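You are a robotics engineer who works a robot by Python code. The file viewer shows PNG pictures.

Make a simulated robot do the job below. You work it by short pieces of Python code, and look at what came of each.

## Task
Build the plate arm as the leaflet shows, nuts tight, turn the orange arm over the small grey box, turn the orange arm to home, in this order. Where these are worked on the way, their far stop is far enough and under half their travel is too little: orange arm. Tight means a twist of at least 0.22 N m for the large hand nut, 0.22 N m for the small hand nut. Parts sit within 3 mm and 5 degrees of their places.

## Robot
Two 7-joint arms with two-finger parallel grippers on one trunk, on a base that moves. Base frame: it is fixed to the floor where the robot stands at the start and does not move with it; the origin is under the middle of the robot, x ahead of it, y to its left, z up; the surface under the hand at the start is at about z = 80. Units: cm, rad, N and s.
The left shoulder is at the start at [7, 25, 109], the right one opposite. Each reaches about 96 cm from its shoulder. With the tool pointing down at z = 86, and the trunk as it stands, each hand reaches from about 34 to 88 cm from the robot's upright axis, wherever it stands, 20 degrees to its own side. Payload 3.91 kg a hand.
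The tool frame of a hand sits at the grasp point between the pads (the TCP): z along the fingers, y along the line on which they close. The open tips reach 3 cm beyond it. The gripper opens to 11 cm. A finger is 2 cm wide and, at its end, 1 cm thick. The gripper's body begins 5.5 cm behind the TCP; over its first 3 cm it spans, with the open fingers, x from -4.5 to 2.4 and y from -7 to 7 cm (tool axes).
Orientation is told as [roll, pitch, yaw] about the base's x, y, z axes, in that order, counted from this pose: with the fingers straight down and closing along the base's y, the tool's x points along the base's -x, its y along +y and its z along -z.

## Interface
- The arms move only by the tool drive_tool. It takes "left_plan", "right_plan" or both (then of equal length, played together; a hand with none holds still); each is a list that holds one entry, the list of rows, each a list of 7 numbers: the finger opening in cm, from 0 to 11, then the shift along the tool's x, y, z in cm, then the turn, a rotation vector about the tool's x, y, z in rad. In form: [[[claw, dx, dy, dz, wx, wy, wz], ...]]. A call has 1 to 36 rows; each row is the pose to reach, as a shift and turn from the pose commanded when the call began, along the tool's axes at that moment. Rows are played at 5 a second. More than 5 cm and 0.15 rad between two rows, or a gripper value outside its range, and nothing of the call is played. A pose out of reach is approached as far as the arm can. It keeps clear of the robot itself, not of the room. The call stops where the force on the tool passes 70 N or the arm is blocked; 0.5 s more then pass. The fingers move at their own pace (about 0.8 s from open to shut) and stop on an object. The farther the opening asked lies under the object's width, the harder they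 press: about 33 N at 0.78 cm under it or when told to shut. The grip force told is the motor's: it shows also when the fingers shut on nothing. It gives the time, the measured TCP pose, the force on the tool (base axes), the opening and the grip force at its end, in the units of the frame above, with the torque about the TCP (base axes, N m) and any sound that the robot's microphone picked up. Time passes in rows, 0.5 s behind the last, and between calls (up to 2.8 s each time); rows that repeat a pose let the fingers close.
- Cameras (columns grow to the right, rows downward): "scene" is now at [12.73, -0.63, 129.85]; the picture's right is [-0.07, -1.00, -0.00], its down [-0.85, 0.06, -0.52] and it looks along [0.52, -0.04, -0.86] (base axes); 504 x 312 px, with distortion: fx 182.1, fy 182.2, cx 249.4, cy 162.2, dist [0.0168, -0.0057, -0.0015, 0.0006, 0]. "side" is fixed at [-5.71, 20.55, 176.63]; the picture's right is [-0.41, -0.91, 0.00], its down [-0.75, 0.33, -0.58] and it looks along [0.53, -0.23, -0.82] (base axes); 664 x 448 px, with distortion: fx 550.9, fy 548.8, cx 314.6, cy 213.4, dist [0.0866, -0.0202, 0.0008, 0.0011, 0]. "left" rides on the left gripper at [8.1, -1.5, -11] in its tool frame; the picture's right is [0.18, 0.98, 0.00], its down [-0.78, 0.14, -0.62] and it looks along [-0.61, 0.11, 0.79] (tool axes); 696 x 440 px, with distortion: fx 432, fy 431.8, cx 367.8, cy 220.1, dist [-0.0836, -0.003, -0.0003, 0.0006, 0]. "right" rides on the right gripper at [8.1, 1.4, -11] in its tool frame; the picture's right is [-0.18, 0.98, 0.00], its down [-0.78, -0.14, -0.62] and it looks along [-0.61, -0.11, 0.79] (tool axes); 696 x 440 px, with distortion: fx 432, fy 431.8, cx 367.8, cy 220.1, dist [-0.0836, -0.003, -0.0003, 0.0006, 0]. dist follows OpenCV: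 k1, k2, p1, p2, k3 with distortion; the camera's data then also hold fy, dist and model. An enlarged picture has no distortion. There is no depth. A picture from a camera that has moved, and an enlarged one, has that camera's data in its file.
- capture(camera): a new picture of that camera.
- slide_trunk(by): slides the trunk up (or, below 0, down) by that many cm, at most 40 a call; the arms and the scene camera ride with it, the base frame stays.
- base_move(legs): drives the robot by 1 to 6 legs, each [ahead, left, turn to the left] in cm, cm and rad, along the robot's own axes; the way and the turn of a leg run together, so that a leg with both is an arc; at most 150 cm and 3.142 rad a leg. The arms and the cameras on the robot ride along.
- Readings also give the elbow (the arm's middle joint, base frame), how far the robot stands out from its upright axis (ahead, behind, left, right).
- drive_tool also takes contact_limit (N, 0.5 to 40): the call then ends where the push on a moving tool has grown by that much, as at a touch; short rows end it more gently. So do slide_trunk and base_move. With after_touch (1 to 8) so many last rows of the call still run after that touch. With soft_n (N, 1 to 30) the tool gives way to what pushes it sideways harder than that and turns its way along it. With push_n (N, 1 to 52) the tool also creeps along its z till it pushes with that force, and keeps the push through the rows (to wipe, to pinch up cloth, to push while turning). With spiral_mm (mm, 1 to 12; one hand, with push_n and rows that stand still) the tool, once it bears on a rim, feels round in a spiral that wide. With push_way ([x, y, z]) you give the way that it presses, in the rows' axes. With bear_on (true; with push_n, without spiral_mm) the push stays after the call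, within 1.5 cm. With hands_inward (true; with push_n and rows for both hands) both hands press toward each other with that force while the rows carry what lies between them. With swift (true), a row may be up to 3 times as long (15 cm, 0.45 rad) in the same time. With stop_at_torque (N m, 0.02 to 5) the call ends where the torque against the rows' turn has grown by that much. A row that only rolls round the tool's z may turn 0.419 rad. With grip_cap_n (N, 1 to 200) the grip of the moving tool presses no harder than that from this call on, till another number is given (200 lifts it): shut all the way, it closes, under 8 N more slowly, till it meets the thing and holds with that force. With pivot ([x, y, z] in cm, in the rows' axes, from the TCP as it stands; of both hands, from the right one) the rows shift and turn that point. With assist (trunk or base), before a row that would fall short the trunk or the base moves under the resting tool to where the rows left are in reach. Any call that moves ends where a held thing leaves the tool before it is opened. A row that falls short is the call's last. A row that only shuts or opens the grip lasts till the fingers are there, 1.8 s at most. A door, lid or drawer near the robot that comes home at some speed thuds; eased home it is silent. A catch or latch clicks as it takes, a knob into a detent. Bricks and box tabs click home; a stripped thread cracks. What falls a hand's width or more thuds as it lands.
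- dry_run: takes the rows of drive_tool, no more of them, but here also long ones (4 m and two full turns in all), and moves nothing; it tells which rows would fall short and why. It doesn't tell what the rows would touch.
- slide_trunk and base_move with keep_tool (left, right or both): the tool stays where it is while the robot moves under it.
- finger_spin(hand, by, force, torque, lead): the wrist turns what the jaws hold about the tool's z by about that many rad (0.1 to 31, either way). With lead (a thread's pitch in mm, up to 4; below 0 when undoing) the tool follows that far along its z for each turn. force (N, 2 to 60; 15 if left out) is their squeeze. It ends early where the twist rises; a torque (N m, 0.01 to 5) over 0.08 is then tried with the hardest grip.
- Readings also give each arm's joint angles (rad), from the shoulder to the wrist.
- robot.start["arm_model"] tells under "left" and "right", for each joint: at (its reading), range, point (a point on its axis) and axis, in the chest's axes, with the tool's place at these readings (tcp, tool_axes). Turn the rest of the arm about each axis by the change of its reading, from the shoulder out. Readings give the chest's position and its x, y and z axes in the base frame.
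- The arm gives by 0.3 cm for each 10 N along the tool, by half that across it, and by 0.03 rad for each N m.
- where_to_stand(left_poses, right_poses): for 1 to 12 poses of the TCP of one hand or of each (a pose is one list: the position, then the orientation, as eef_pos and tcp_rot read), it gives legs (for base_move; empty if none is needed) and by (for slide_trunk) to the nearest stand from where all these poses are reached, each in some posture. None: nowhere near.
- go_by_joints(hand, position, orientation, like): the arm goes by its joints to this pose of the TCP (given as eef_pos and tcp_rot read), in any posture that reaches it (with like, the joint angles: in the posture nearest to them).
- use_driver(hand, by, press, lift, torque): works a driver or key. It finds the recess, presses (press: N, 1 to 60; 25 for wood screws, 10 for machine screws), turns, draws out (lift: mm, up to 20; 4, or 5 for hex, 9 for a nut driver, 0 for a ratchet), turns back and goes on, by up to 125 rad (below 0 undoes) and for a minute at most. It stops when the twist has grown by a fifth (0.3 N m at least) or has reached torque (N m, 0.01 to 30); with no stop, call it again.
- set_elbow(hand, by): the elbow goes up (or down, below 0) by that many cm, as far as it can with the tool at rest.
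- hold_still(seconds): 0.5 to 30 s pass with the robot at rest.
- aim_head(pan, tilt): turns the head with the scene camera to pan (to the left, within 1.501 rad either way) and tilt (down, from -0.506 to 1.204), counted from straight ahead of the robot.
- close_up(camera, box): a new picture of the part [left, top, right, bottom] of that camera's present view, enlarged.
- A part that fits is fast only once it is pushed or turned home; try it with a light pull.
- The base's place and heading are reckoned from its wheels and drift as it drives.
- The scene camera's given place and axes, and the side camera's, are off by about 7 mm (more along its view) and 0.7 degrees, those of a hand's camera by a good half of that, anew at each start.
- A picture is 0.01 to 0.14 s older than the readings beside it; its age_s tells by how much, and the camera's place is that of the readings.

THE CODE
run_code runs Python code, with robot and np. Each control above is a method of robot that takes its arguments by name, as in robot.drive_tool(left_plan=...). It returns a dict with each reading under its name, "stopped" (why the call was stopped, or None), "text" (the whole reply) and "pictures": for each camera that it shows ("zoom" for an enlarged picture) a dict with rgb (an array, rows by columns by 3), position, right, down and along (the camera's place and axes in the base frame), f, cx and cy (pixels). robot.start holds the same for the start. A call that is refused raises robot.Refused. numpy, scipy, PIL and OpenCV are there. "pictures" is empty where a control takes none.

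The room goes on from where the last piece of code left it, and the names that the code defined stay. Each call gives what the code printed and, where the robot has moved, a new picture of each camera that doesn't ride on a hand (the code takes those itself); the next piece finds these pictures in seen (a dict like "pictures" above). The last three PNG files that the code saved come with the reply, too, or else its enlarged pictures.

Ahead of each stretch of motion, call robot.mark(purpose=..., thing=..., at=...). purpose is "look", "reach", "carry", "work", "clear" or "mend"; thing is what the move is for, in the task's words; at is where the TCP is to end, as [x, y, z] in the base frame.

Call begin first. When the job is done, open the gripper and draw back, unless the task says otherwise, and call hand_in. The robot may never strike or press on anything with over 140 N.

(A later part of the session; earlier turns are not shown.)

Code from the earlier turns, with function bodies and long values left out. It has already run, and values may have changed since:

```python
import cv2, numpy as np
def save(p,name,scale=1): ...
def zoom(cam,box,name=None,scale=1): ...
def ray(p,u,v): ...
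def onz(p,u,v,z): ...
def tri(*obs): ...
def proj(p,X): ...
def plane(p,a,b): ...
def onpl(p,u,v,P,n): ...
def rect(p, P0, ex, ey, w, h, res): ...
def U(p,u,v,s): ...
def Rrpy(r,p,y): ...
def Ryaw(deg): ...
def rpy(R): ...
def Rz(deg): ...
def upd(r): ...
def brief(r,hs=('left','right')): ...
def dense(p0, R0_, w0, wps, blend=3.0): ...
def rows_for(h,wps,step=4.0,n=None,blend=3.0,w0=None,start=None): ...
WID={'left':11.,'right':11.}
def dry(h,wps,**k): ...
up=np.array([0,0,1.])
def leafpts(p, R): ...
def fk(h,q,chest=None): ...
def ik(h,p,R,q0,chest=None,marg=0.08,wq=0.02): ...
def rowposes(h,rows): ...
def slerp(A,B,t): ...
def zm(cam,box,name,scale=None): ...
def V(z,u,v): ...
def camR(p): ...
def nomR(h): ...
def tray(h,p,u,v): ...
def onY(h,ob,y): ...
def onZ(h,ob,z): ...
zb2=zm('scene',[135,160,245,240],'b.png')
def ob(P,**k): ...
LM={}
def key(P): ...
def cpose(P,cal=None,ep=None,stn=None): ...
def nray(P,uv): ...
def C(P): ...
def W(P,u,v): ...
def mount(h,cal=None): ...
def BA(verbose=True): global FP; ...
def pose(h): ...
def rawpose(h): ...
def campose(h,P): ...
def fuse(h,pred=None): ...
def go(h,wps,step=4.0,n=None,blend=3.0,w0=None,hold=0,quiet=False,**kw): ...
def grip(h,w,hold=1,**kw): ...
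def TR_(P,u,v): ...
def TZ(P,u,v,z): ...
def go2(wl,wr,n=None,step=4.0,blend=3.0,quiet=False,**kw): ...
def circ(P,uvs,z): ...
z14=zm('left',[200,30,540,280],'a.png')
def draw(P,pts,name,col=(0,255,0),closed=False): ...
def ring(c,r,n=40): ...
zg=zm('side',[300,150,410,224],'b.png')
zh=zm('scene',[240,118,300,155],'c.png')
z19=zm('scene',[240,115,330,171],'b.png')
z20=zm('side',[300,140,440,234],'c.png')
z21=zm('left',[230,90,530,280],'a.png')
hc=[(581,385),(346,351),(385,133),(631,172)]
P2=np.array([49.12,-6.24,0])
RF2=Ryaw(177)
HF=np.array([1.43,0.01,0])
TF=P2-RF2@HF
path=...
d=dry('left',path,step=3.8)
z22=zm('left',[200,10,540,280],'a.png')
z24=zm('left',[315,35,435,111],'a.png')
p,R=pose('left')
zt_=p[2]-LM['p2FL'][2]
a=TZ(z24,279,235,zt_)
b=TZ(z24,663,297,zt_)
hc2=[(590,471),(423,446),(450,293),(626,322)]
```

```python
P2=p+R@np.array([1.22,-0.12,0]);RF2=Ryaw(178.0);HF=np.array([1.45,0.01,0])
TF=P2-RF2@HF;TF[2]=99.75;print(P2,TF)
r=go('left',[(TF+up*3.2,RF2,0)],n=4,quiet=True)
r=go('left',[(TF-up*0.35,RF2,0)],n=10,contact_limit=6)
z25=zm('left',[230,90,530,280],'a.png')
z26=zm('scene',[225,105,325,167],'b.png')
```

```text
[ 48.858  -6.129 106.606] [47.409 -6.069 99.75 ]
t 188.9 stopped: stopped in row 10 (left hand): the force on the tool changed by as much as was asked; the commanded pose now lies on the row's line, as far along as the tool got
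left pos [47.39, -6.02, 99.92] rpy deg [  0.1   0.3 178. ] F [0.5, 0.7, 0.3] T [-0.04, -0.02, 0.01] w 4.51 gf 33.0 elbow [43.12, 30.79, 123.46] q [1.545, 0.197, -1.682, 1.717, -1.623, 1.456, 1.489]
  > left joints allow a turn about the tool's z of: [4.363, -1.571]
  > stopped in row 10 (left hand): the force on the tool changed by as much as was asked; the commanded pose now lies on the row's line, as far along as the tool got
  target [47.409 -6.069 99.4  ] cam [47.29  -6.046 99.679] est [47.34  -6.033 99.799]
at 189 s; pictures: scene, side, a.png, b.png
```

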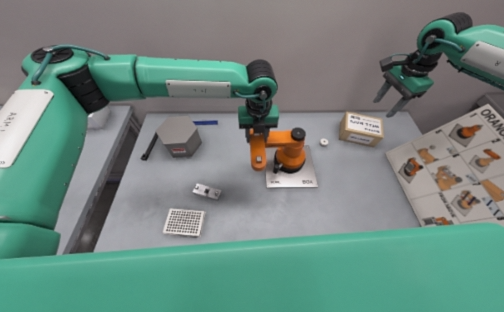

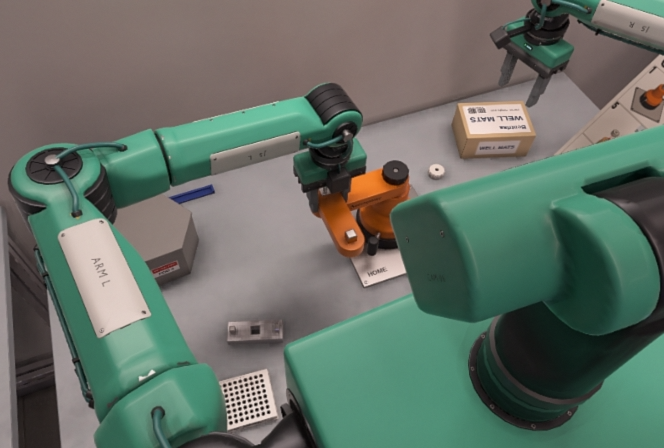

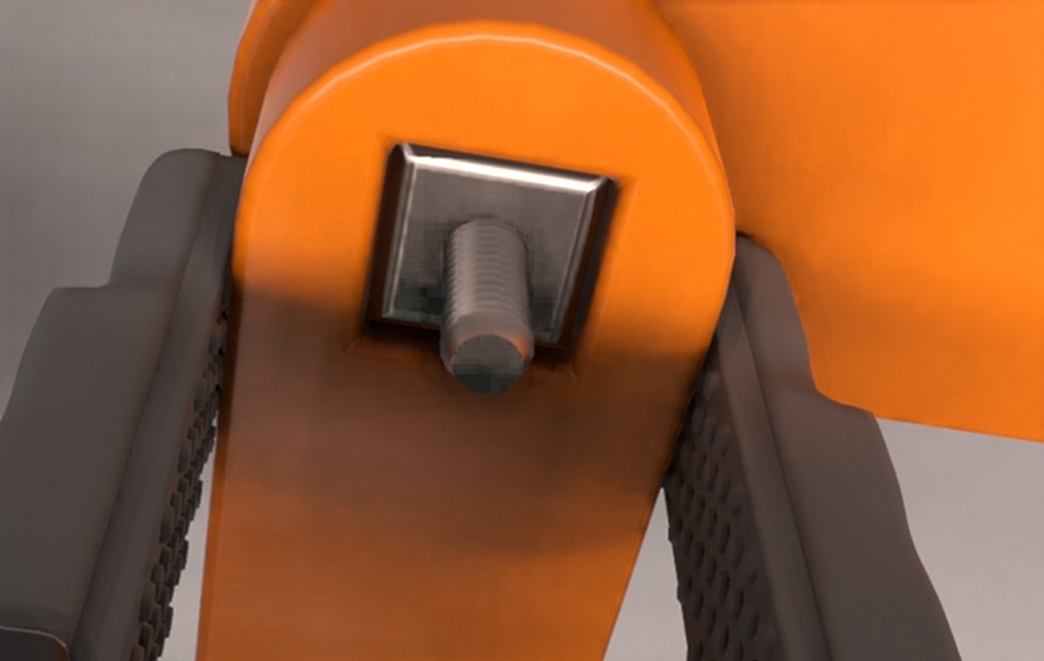

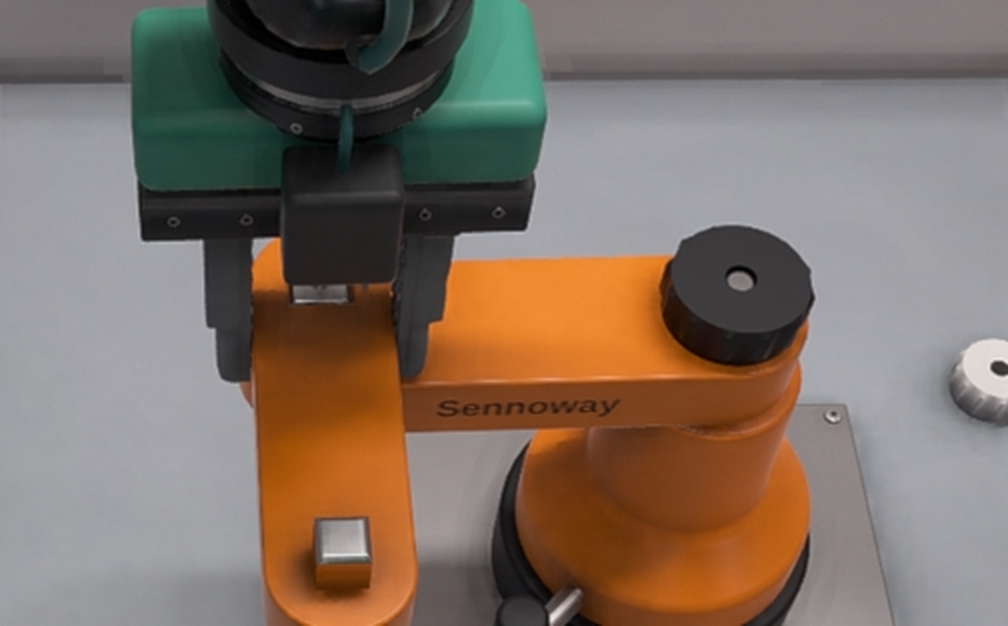

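```python
ob(z25,stud2=(487,362))
Bc=np.array([onz(*W(zb2,*uv),81.4) for uv in [(556,182),(747,238),(718,310),(524,250)]]);print(Bc,Bc.mean(0))
ub=(Bc[1]-Bc[0]+Bc[2]-Bc[3]);hb=np.degrees(np.arctan2(ub[1],ub[0]))%360;print(hb)
robot.mark(purpose='clear',thing='short orange arm part',at=[42,6,106])
r=grip('left',6.5,hold=0,quiet=True)
p,R=pose('left');GB=Bc.mean(0);GB[2]=83.0;RB=Ryaw(hb-180)
GW=np.array([LM['wnut'][0],LM['wnut'][1],83.05]);RW=Ryaw(-60)
robot.mark(purpose='reach',thing='small hand nut',at=list(GW.round(1)))
r=go2([(p+up*7,R,6.5),(np.array([40,10,105]),Ryaw(115),6.5),(GB+up*13,RB,6.2),(GB+up*6.5,RB,6)],[(GW+up*13,RW,6),(GW+up*5.5,RW,5.5)])
z27=zm('right',[230,60,510,237],'a.png')
z28=zm('scene',[235,115,305,185],'b.png')
z29=zm('left',[180,0,560,280],'c.png')
```

```text
[[40.487 17.054 81.4  ]
 [36.879  7.692 81.4  ]
 [33.371  9.017 81.4  ]
 [37.02  18.307 81.4  ]] [36.939 13.018 81.4  ]
248.73613086014575
t 194.9 stopped: None
left pos [36.75, 13.03, 89.5] rpy deg [ 0.2  0.3 69. ] F [-0.7, -0.4, -0.2] T [-0.01, 0.0, -0.03] w 6.01 gf 0.1 elbow [34.96, 48.7, 118.07] q [1.379, 0.689, -1.857, 2.203, -1.937, 1.333, -0.358]
right pos [56.37, -37.1, 88.68] rpy deg [ -0.1   0.  -60.3] F [-0.4, 0.7, 0.6] T [-0.02, 0.01, -0.01] w 5.52 gf 0.1 elbow [27.91, -56.83, 121.86] q [1.487, 0.96, -1.89, 1.607, -1.641, 1.183, -1.421]
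  > left joints allow a turn about the tool's z of: [2.793, -3.491]
  > right joints allow a turn about the tool's z of: [4.363, -1.571]
[36.888 12.985 89.492] [ 56.316 -37.092  88.591]
at 195 s; pictures: scene, side, a.png, b.png, c.png
```

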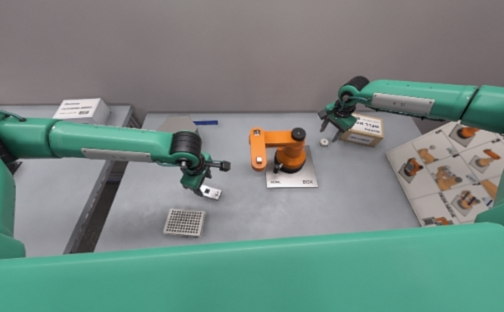

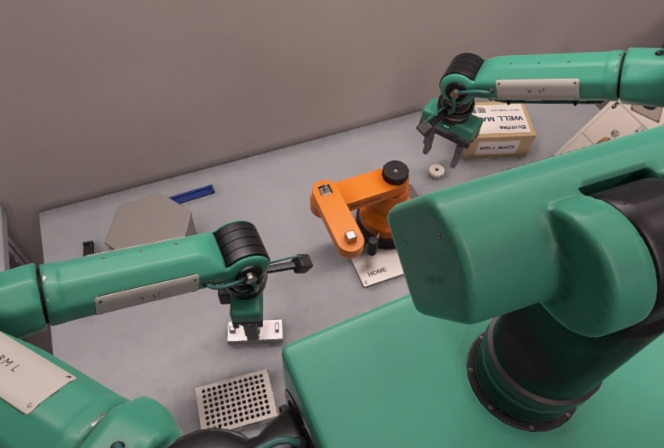

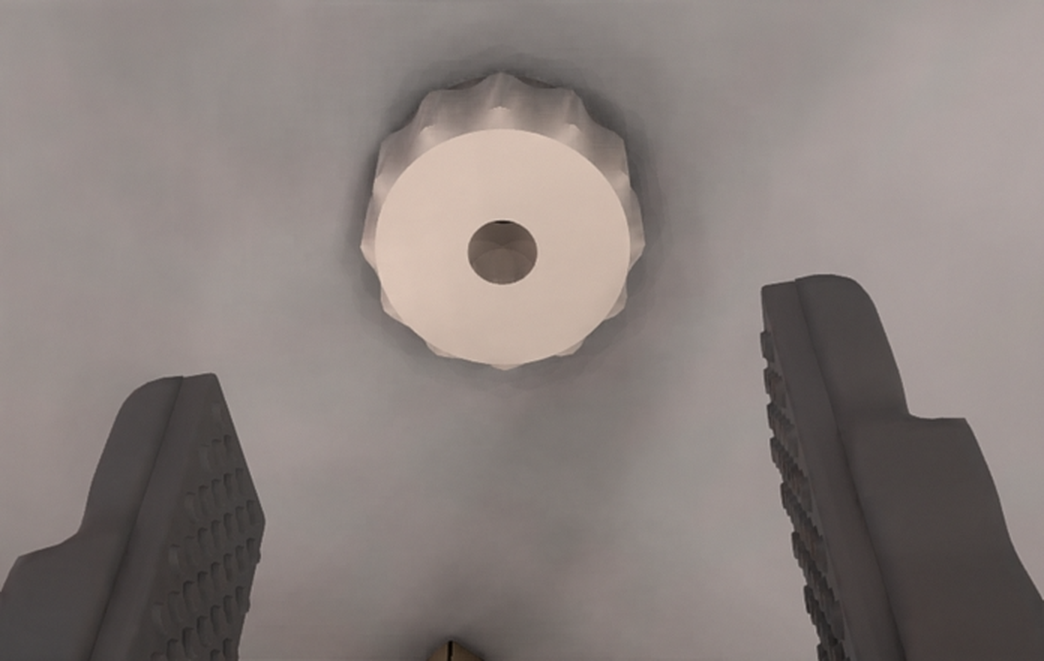

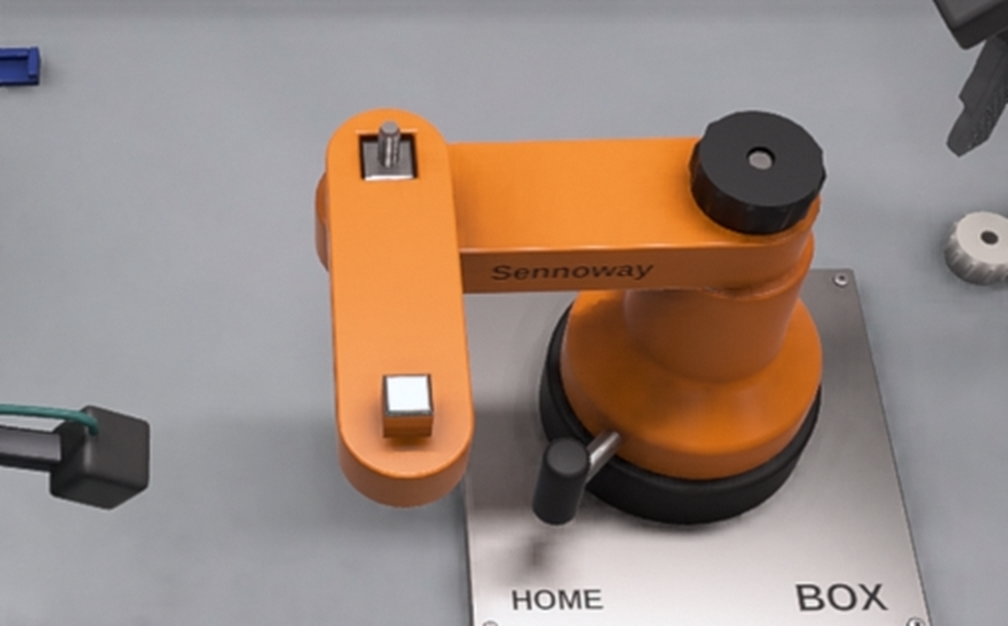

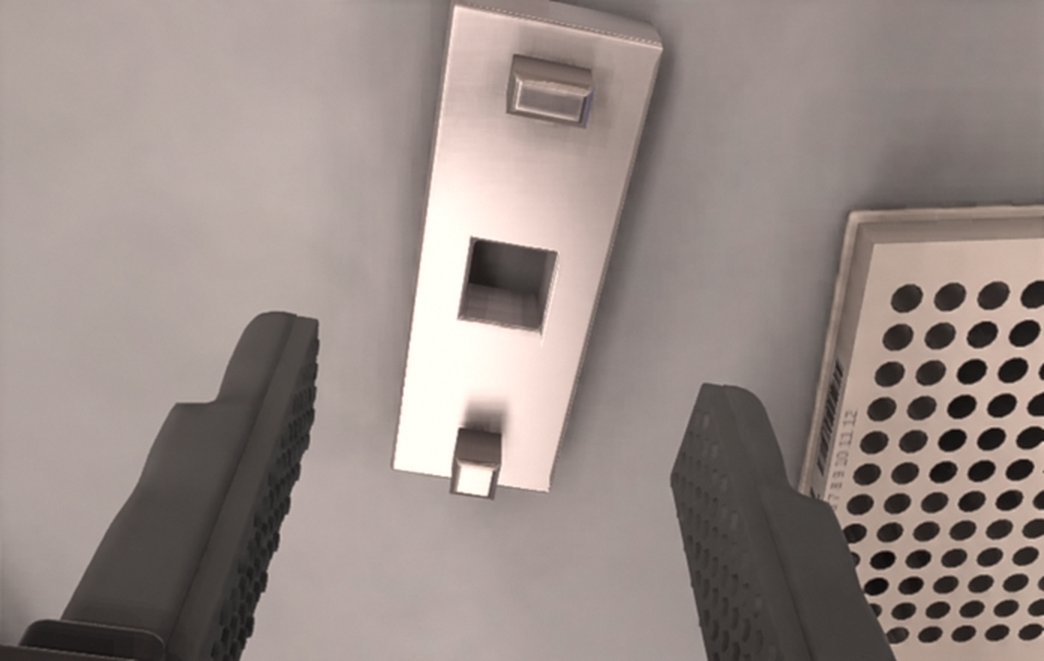

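```python
ob(z27,wnut=(502,252));ob(z28,stud2=(389,129),stud=(760,159),wnut=(989,236),sFR=(841,279))
p,R=pose('right');t_=TZ(z27,502,251,p[2]-81.95);print(t_,p+R@t_,LM['wnut'],circ(z27,[(375,245),(631,245),(502,128),(502,365)],p[2]-81.95))
GW=p+R@t_;GW[2]=83.0
r=go('right',[(GW,RW,5.2)],n=11,contact_limit=6)
if r['stopped'] is None: r=grip('right',0)
z30=zm('right',[250,120,490,272],'a.png')
```

```text
[-0.078 -0.014  6.641] [ 56.339 -37.17   81.95 ] [ 56.318 -37.128  82.003] (array([-0.1  , -0.005]), np.float64(3.1924042996397013))
t 198.0 stopped: None
right pos [56.48, -37.11, 83.14] rpy deg [  0.    0.2 -59.9] F [-0.2, 0.1, 1.1] T [-0.01, 0.02, -0.01] w 5.24 gf 0.1 elbow [28.95, -55.64, 119.48] q [1.393, 0.916, -1.901, 1.531, -1.672, 1.098, -1.44]
  > right joints allow a turn about the tool's z of: [4.363, -1.571]
  target [ 56.339 -37.17   83.   ] cam [ 56.435 -37.198  83.204] est [ 56.398 -37.162  83.086]
t 198.8 stopped: None
right pos [56.42, -37.25, 83.09] rpy deg [  0.1   0.1 -59.9] F [-0.4, -0.2, 0.3] T [-0.01, -0.04, 0.04] w 3.3 gf 32.8 elbow [28.82, -55.56, 119.56] q [1.393, 0.92, -1.899, 1.532, -1.674, 1.093, -1.438]
  > left_mean force: [0.09, 0.27, 0.3]
  > right_mean force: [-0.2, 0.14, 0.15]
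  > right joints allow a turn about the tool's z of: [4.363, -1.571]
  target [ 56.398 -37.162  83.086] cam [ 56.434 -37.114  83.114] est [ 56.413 -37.172  83.094]
at 199 s; pictures: scene, side, a.png
```

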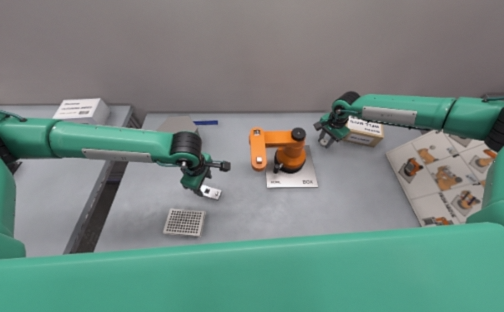

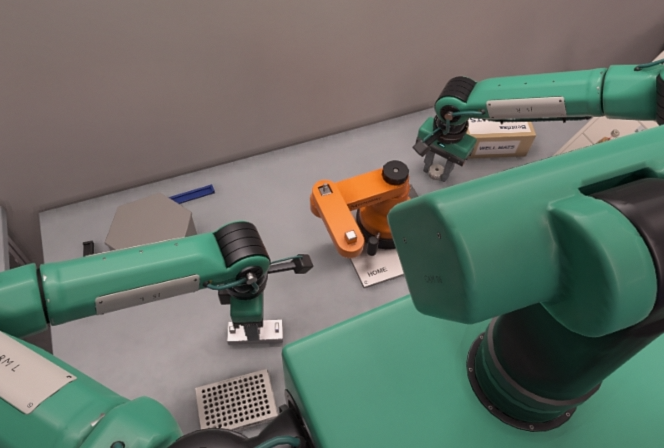

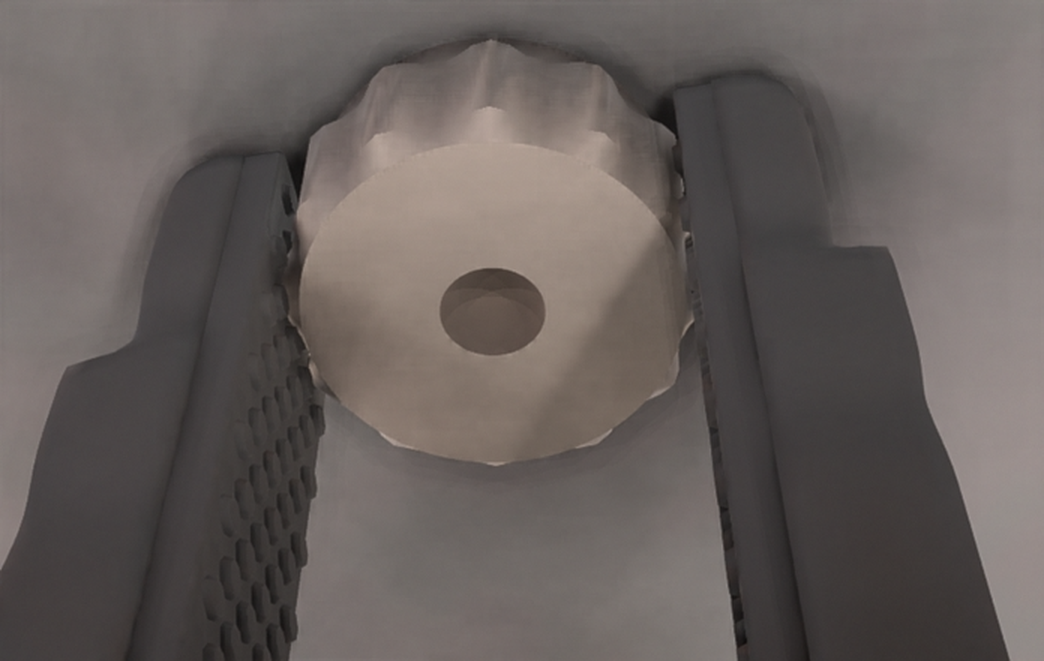

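```python
for z_ in(1.0,1.15,1.3): print(z_,circ(z30,[(300,305),(684,305),(492,143),(494,464)],z_),circ(z30,[(440,311),(545,311),(492,268),(492,355)],z_))
robot.mark(purpose='carry',thing='small hand nut',at=[48.9,-6.1,102.8])
p,R=pose('right');RW2=Ryaw(-90);S2=np.array([48.9,-6.14,100.65])
path=[(p+up*10,R,0),(np.array([54,-31,106]),Ryaw(-70),0),(S2+np.array([0.5,-3,9.5]),RW2,0),(S2+up*8,RW2,0)]
d=dry('right',path,step=3.6)
if 'every row' in d['text']: r=go('right',path,step=3.6)
z31=zm('right',[200,30,540,280],'a.png')
z32=zm('right',[305,60,425,136],'b.png')
```

```text
1.0 (array([0.112, 0.022]), np.float64(3.1259345221435875)) (array([0.127, 0.029]), np.float64(0.8526326129766463))
1.15 (array([0.012, 0.002]), np.float64(3.163507831873244)) (array([0.026, 0.009]), np.float64(0.862881141544995))
1.3 (array([-0.089, -0.019]), np.float64(3.201081141602899)) (array([-0.074, -0.012]), np.float64(0.8731296701133439))
17 rows: every row is in reach
t 203.2 stopped: None
right pos [48.76, -6.07, 108.44] rpy deg [  0.   -0.2 -90. ] F [-0.4, 0.5, 0.5] T [0.01, -0.03, 0.04] w 3.3 gf 33.4 elbow [39.51, -41.9, 131.22] q [1.756, 0.482, -1.717, 1.878, -1.436, 1.47, -0.195]
  > right joints allow a turn about the tool's z of: [3.665, -2.793]
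  target [ 48.9   -6.14 108.65] cam [ 48.857  -6.026 108.48 ] est [ 48.854  -6.094 108.555]
at 203 s; pictures: scene, side, a.png, b.png
```

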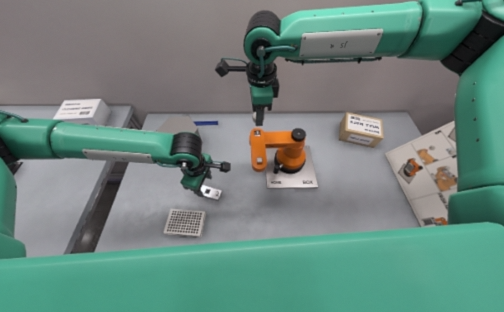

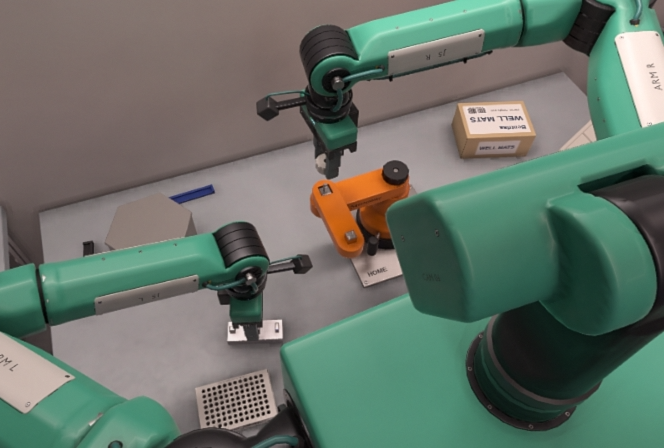

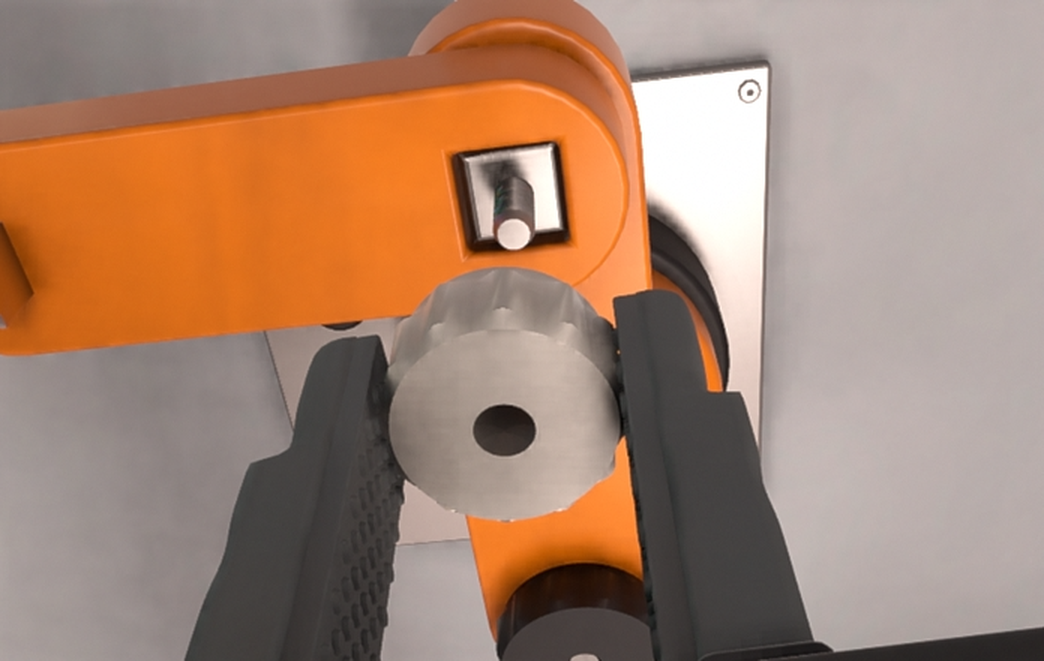

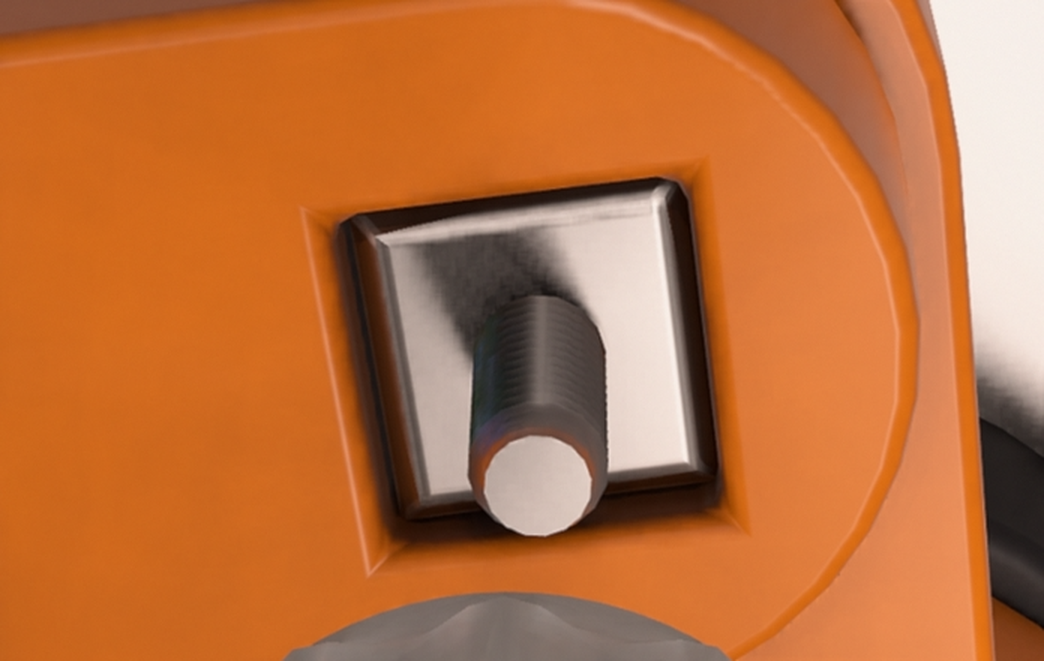

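```python
ob(z32,stud2=(538,486));ob(z31,sFL=(749,91));BA()
print(LM['stud2'],LM['stud'])
p,R=pose('right');st=TZ(z32,538,486,p[2]-LM['stud2'][2]);hn=circ(z30,[(440,311),(545,311),(492,268),(492,355)],1.15)[0];print(st,hn)
dl=R@(st-np.r_[hn,0]);TW=p+dl;TW[2]=LM['stud2'][2]+3.08;print(TW)
r=go('right',[(TW+up*0.7,RW2,0)],n=5)
r=go('right',[(TW-up*1.4,RW2,0)],n=10,contact_limit=3)
z33=zm('right',[250,120,490,272],'a.png')
```

```text
cost 63.0829055029853 436 fp [ 2.729  0.361  0.96   0.005  2.265 -6.524  2.502  4.56 ] ep [-0.038 -0.063  0.001] [-0.114 -0.046  0.   ]
left [ 0.19  -0.171  0.065] [-0.114  0.052 -0.122]
right [ 0.194 -0.145 -0.528] [-0.155 -0.052 -0.252]
scene [-0.089 -0.666  0.247] [-0.181  0.254 -0.094]
side [-0.084 -0.264  1.035] [ 0.28   0.243 -0.237]
big [('podR', 'scene', array([-1.8, -2.5]))]
[ 48.891  -6.133 100.836] [ 48.386 -20.071  98.508]
[-0.103  0.081  7.719] [0.024 0.006]
[ 48.93   -6.236 103.916]
t 204.6 stopped: None
right pos [48.97, -6.21, 104.52] rpy deg [  0.   -0.2 -90. ] F [-0.5, 0.3, 0.1] T [0.02, -0.02, -0.02] w 3.3 gf 33.2 elbow [39.85, -41.61, 129.2] q [1.7, 0.48, -1.752, 1.876, -1.503, 1.426, -0.19]
  > right joints allow a turn about the tool's z of: [3.142, -2.793]
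  target [ 48.93   -6.236 104.616] cam [ 48.923  -6.264 104.569] est [ 48.938  -6.236 104.58 ]
t 207.0 stopped: stopped in row 9 (right hand): the force on the tool changed by as much as was asked; the commanded pose now lies on the row's line, as far along as the tool got
right pos [48.92, -6.22, 102.82] rpy deg [  0.1  -0.1 -90. ] F [0.8, 1.2, -0.8] T [0.03, -0.04, -0.05] w 3.29 gf 32.9 elbow [39.99, -41.69, 128.33] q [1.672, 0.478, -1.766, 1.876, -1.536, 1.403, -0.185]
  > right joints allow a turn about the tool's z of: [3.142, -2.793]
  > stopped in row 9 (right hand): the force on the tool changed by as much as was asked; the commanded pose now lies on the row's line, as far along as the tool got
  target [ 48.93   -6.236 102.516] cam [ 48.942  -6.138 102.86 ] est [ 48.931  -6.179 102.84 ]
at 207 s; pictures: scene, side, a.png
```

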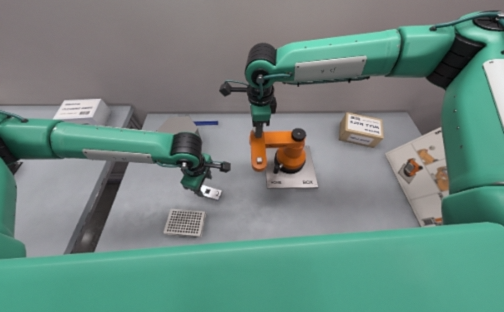

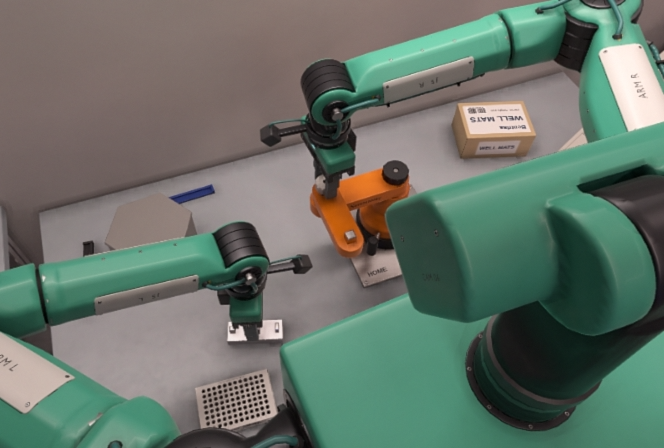

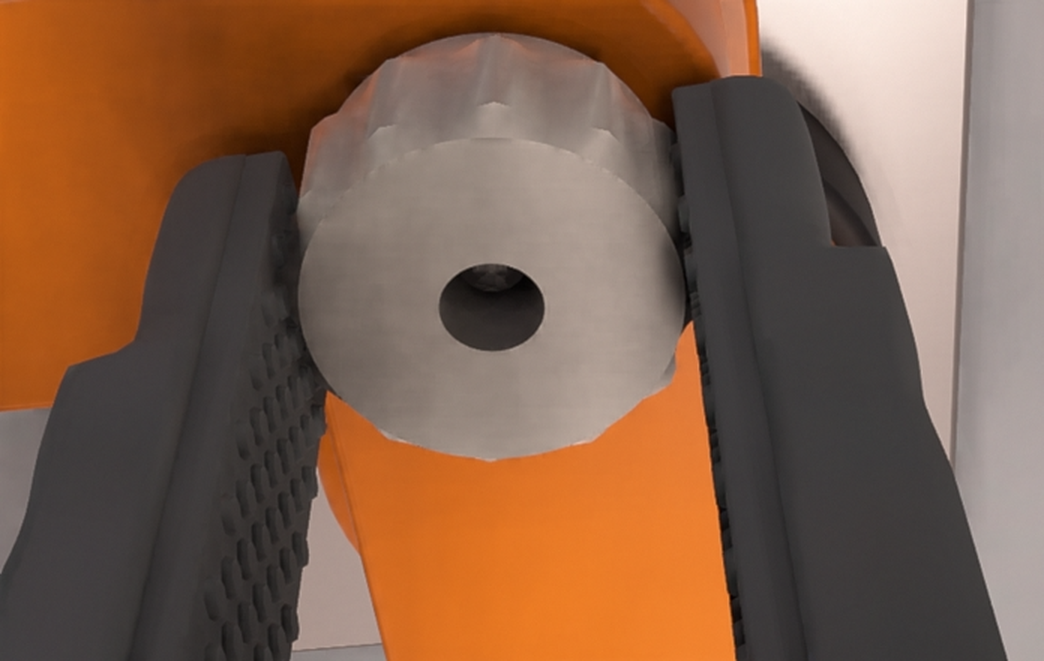

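```python
robot.mark(purpose='work',thing='small hand nut',at=[48.9,-6.2,102.3])
r=upd(robot.finger_spin(hand='right',by=31,force=15,torque=0.33,lead=1.25));brief(r,('right',));fuse('right');WID['right']=r['right_width']
z34=zm('right',[250,120,490,272],'a.png')
z35=zm('scene',[235,110,305,180],'b.png')
```

```text
t 267.2 stopped: None
right pos [49.33, -5.93, 102.45] rpy deg [ -0.1   0.4 109.5] F [-0.5, 0.3, 0.0] T [-0.03, 0.02, 0.01] w 5.07 gf 0.1 elbow [38.86, -40.94, 114.77] q [1.271, 0.457, -1.295, 1.861, -1.799, 1.782, 2.573]
  > left_mean force: [0.03, -0.18, 0.06]
  > right_mean force: [-0.05, -0.63, -0.15]
  > fingers rolled: 18.5
  > strokes: 7
at 267 s; pictures: scene, side, a.png, b.png
```

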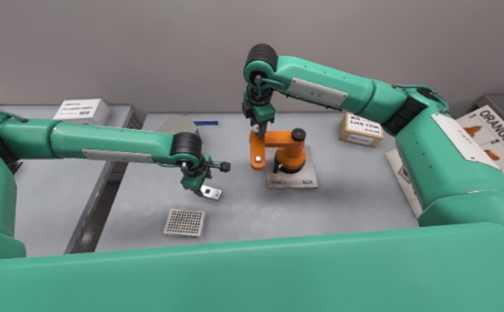

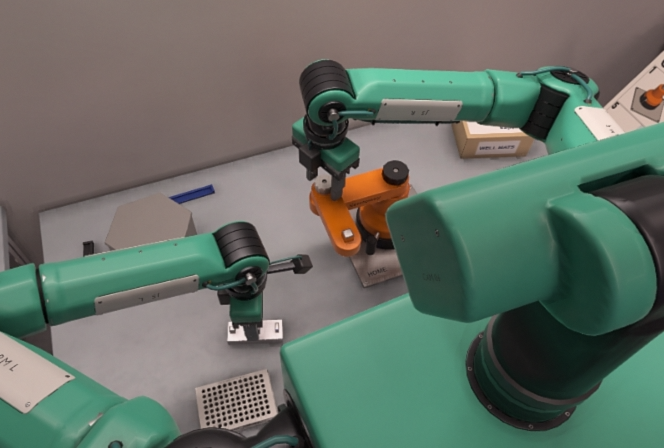

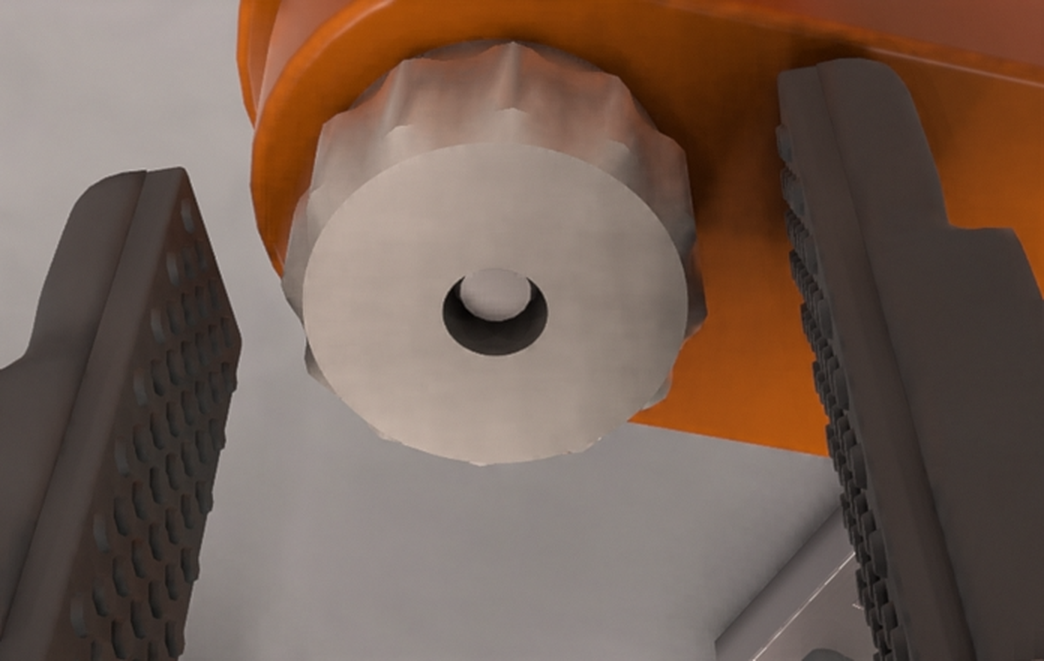

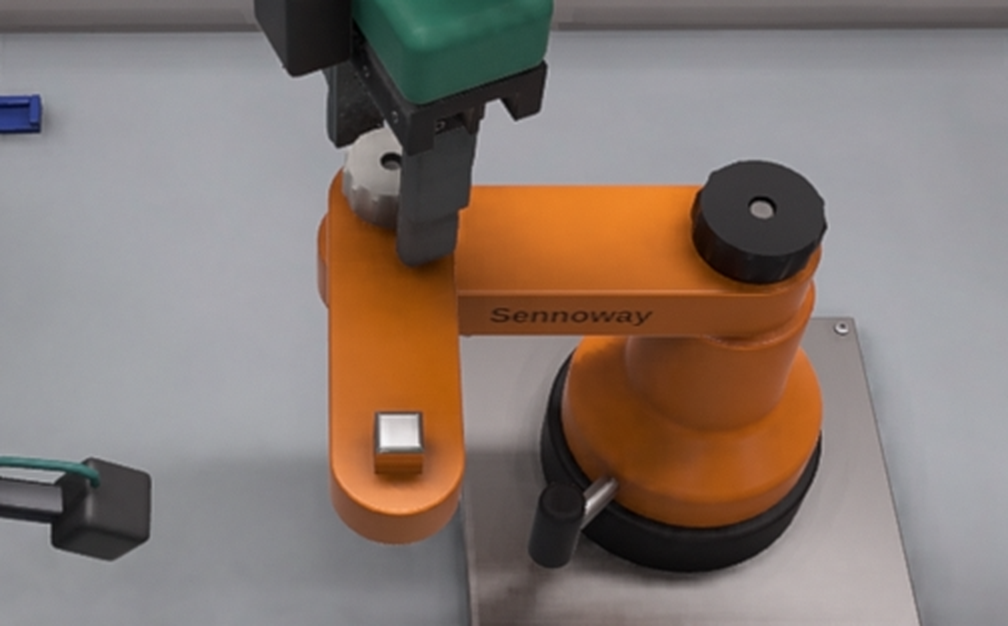

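```python
r=upd(robot.finger_spin(hand='right',by=16,force=15,torque=0.33,lead=1.25));brief(r,('right',));fuse('right');WID['right']=r['right_width']
z34=zm('right',[250,120,490,272],'a.png')
z35=zm('scene',[235,110,305,180],'b.png')
```

```text
t 310.0 stopped: the twist at the wrist rose to the torque asked for
right pos [49.48, -6.09, 102.33] rpy deg [   0.2    0.  -120.8] F [0.2, -0.8, 0.5] T [0.0, -0.03, -0.04] w 5.09 gf 0.2 elbow [39.47, -41.56, 117.09] q [1.349, 0.475, -1.393, 1.861, -1.747, 1.696, 0.319]
  > left_mean force: [0.14, -0.16, 0.15]
  > right_mean force: [0.01, 0.25, -0.02]
  > fingers rolled: 6.528
  > strokes: 5
  > stopped: the twist at the wrist rose to the torque asked for
at 310 s; pictures: scene, side, a.png, b.png
```

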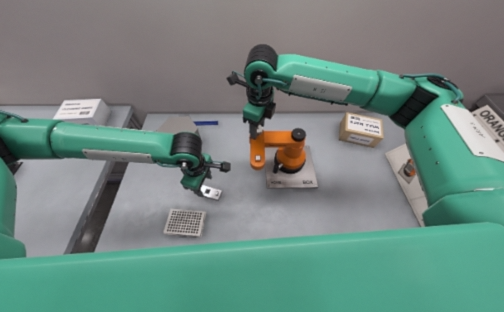

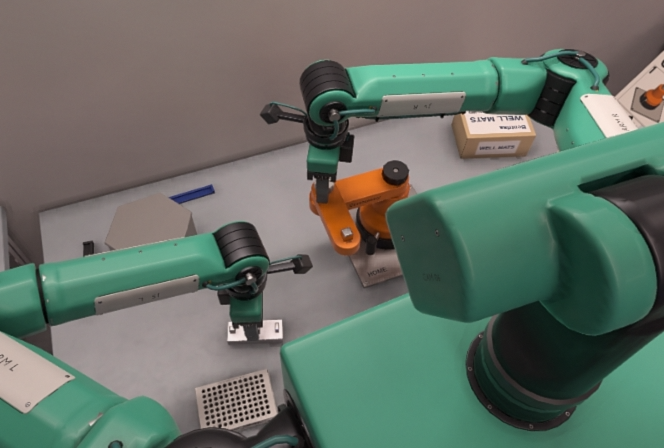

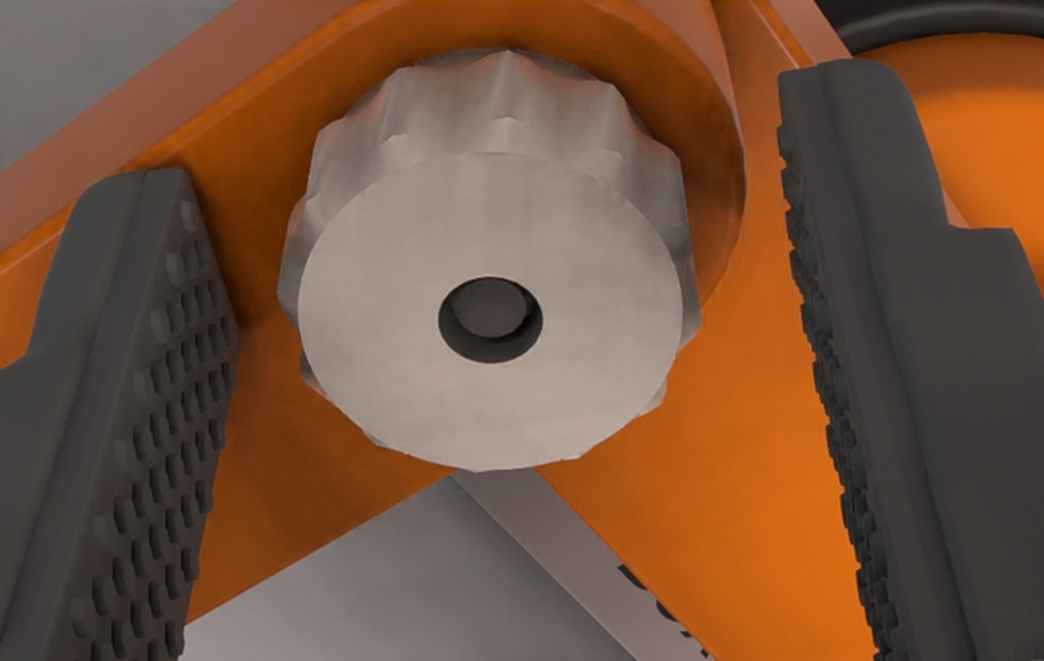

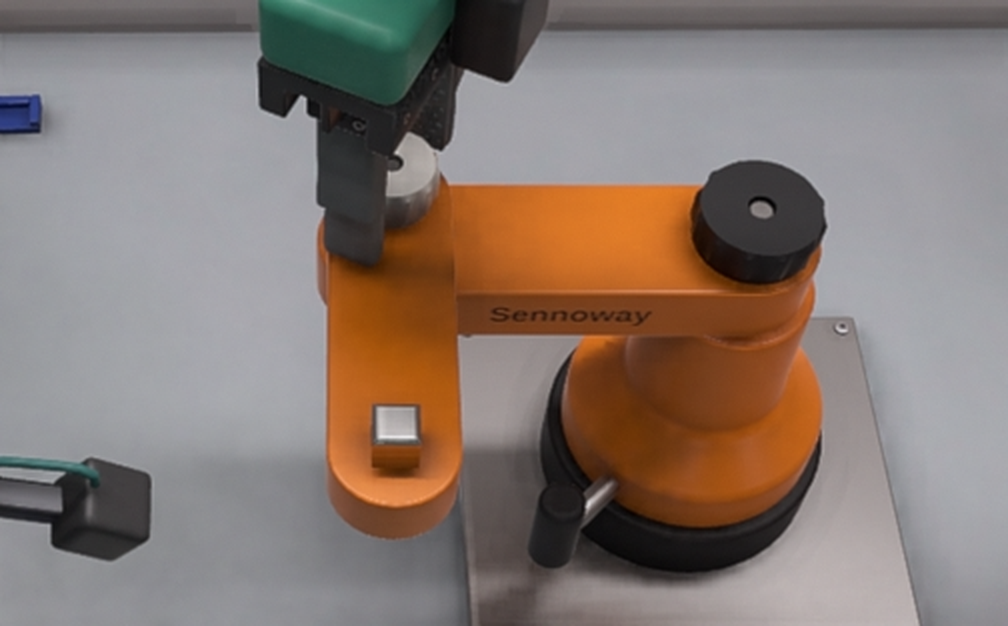

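```python
robot.mark(purpose='clear',thing='small hand nut',at=[48,-36,110])
p,R=pose('right')
path=[(p+up*6,R,5),(np.array([49,-20,110]),None,5),(np.array([48,-36,110]),Ryaw(-95),5)]
d=dry('right',path)
if 'every row' in d['text']: r=go('right',path)
for a,b in zip([(556,182),(747,238),(718,310),(524,250)],[(392,468),(455,5),(661,45),(549,491)]): print(tri(W(zb2,*a),W(z29,*b)))
z36=zm('left',[290,0,450,230],'a.png')
z37=zm('scene',[236,135,292,170],'b.png')
z38=zm('side',[295,205,385,266],'c.png')
```

```text
12 rows: every row is in reach
t 313.4 stopped: None
right pos [48.0, -35.85, 110.01] rpy deg [  0.1   0.  -95.2] F [-0.8, -0.2, 0.6] T [0.02, 0.03, 0.0] w 5.09 gf 0.0 elbow [21.09, -61.0, 123.17] q [1.429, 1.162, -1.285, 1.984, -1.564, 1.733, -0.667]
  > right joints allow a turn about the tool's z of: [3.665, -2.269]
  target [ 48. -36. 110.] cam [ 48.012 -35.864 110.082] est [ 48.003 -35.928 110.023]
(array([40.401, 17.039, 81.666]), array([0.029, 0.029]))
(array([36.843,  7.806, 81.533]), array([0.093, 0.093]))
(array([33.376,  9.131, 81.453]), array([0.083, 0.083]))
(array([36.901, 18.264, 81.793]), array([0.041, 0.041]))
at 313 s; pictures: scene, side, a.png, b.png, c.png
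```

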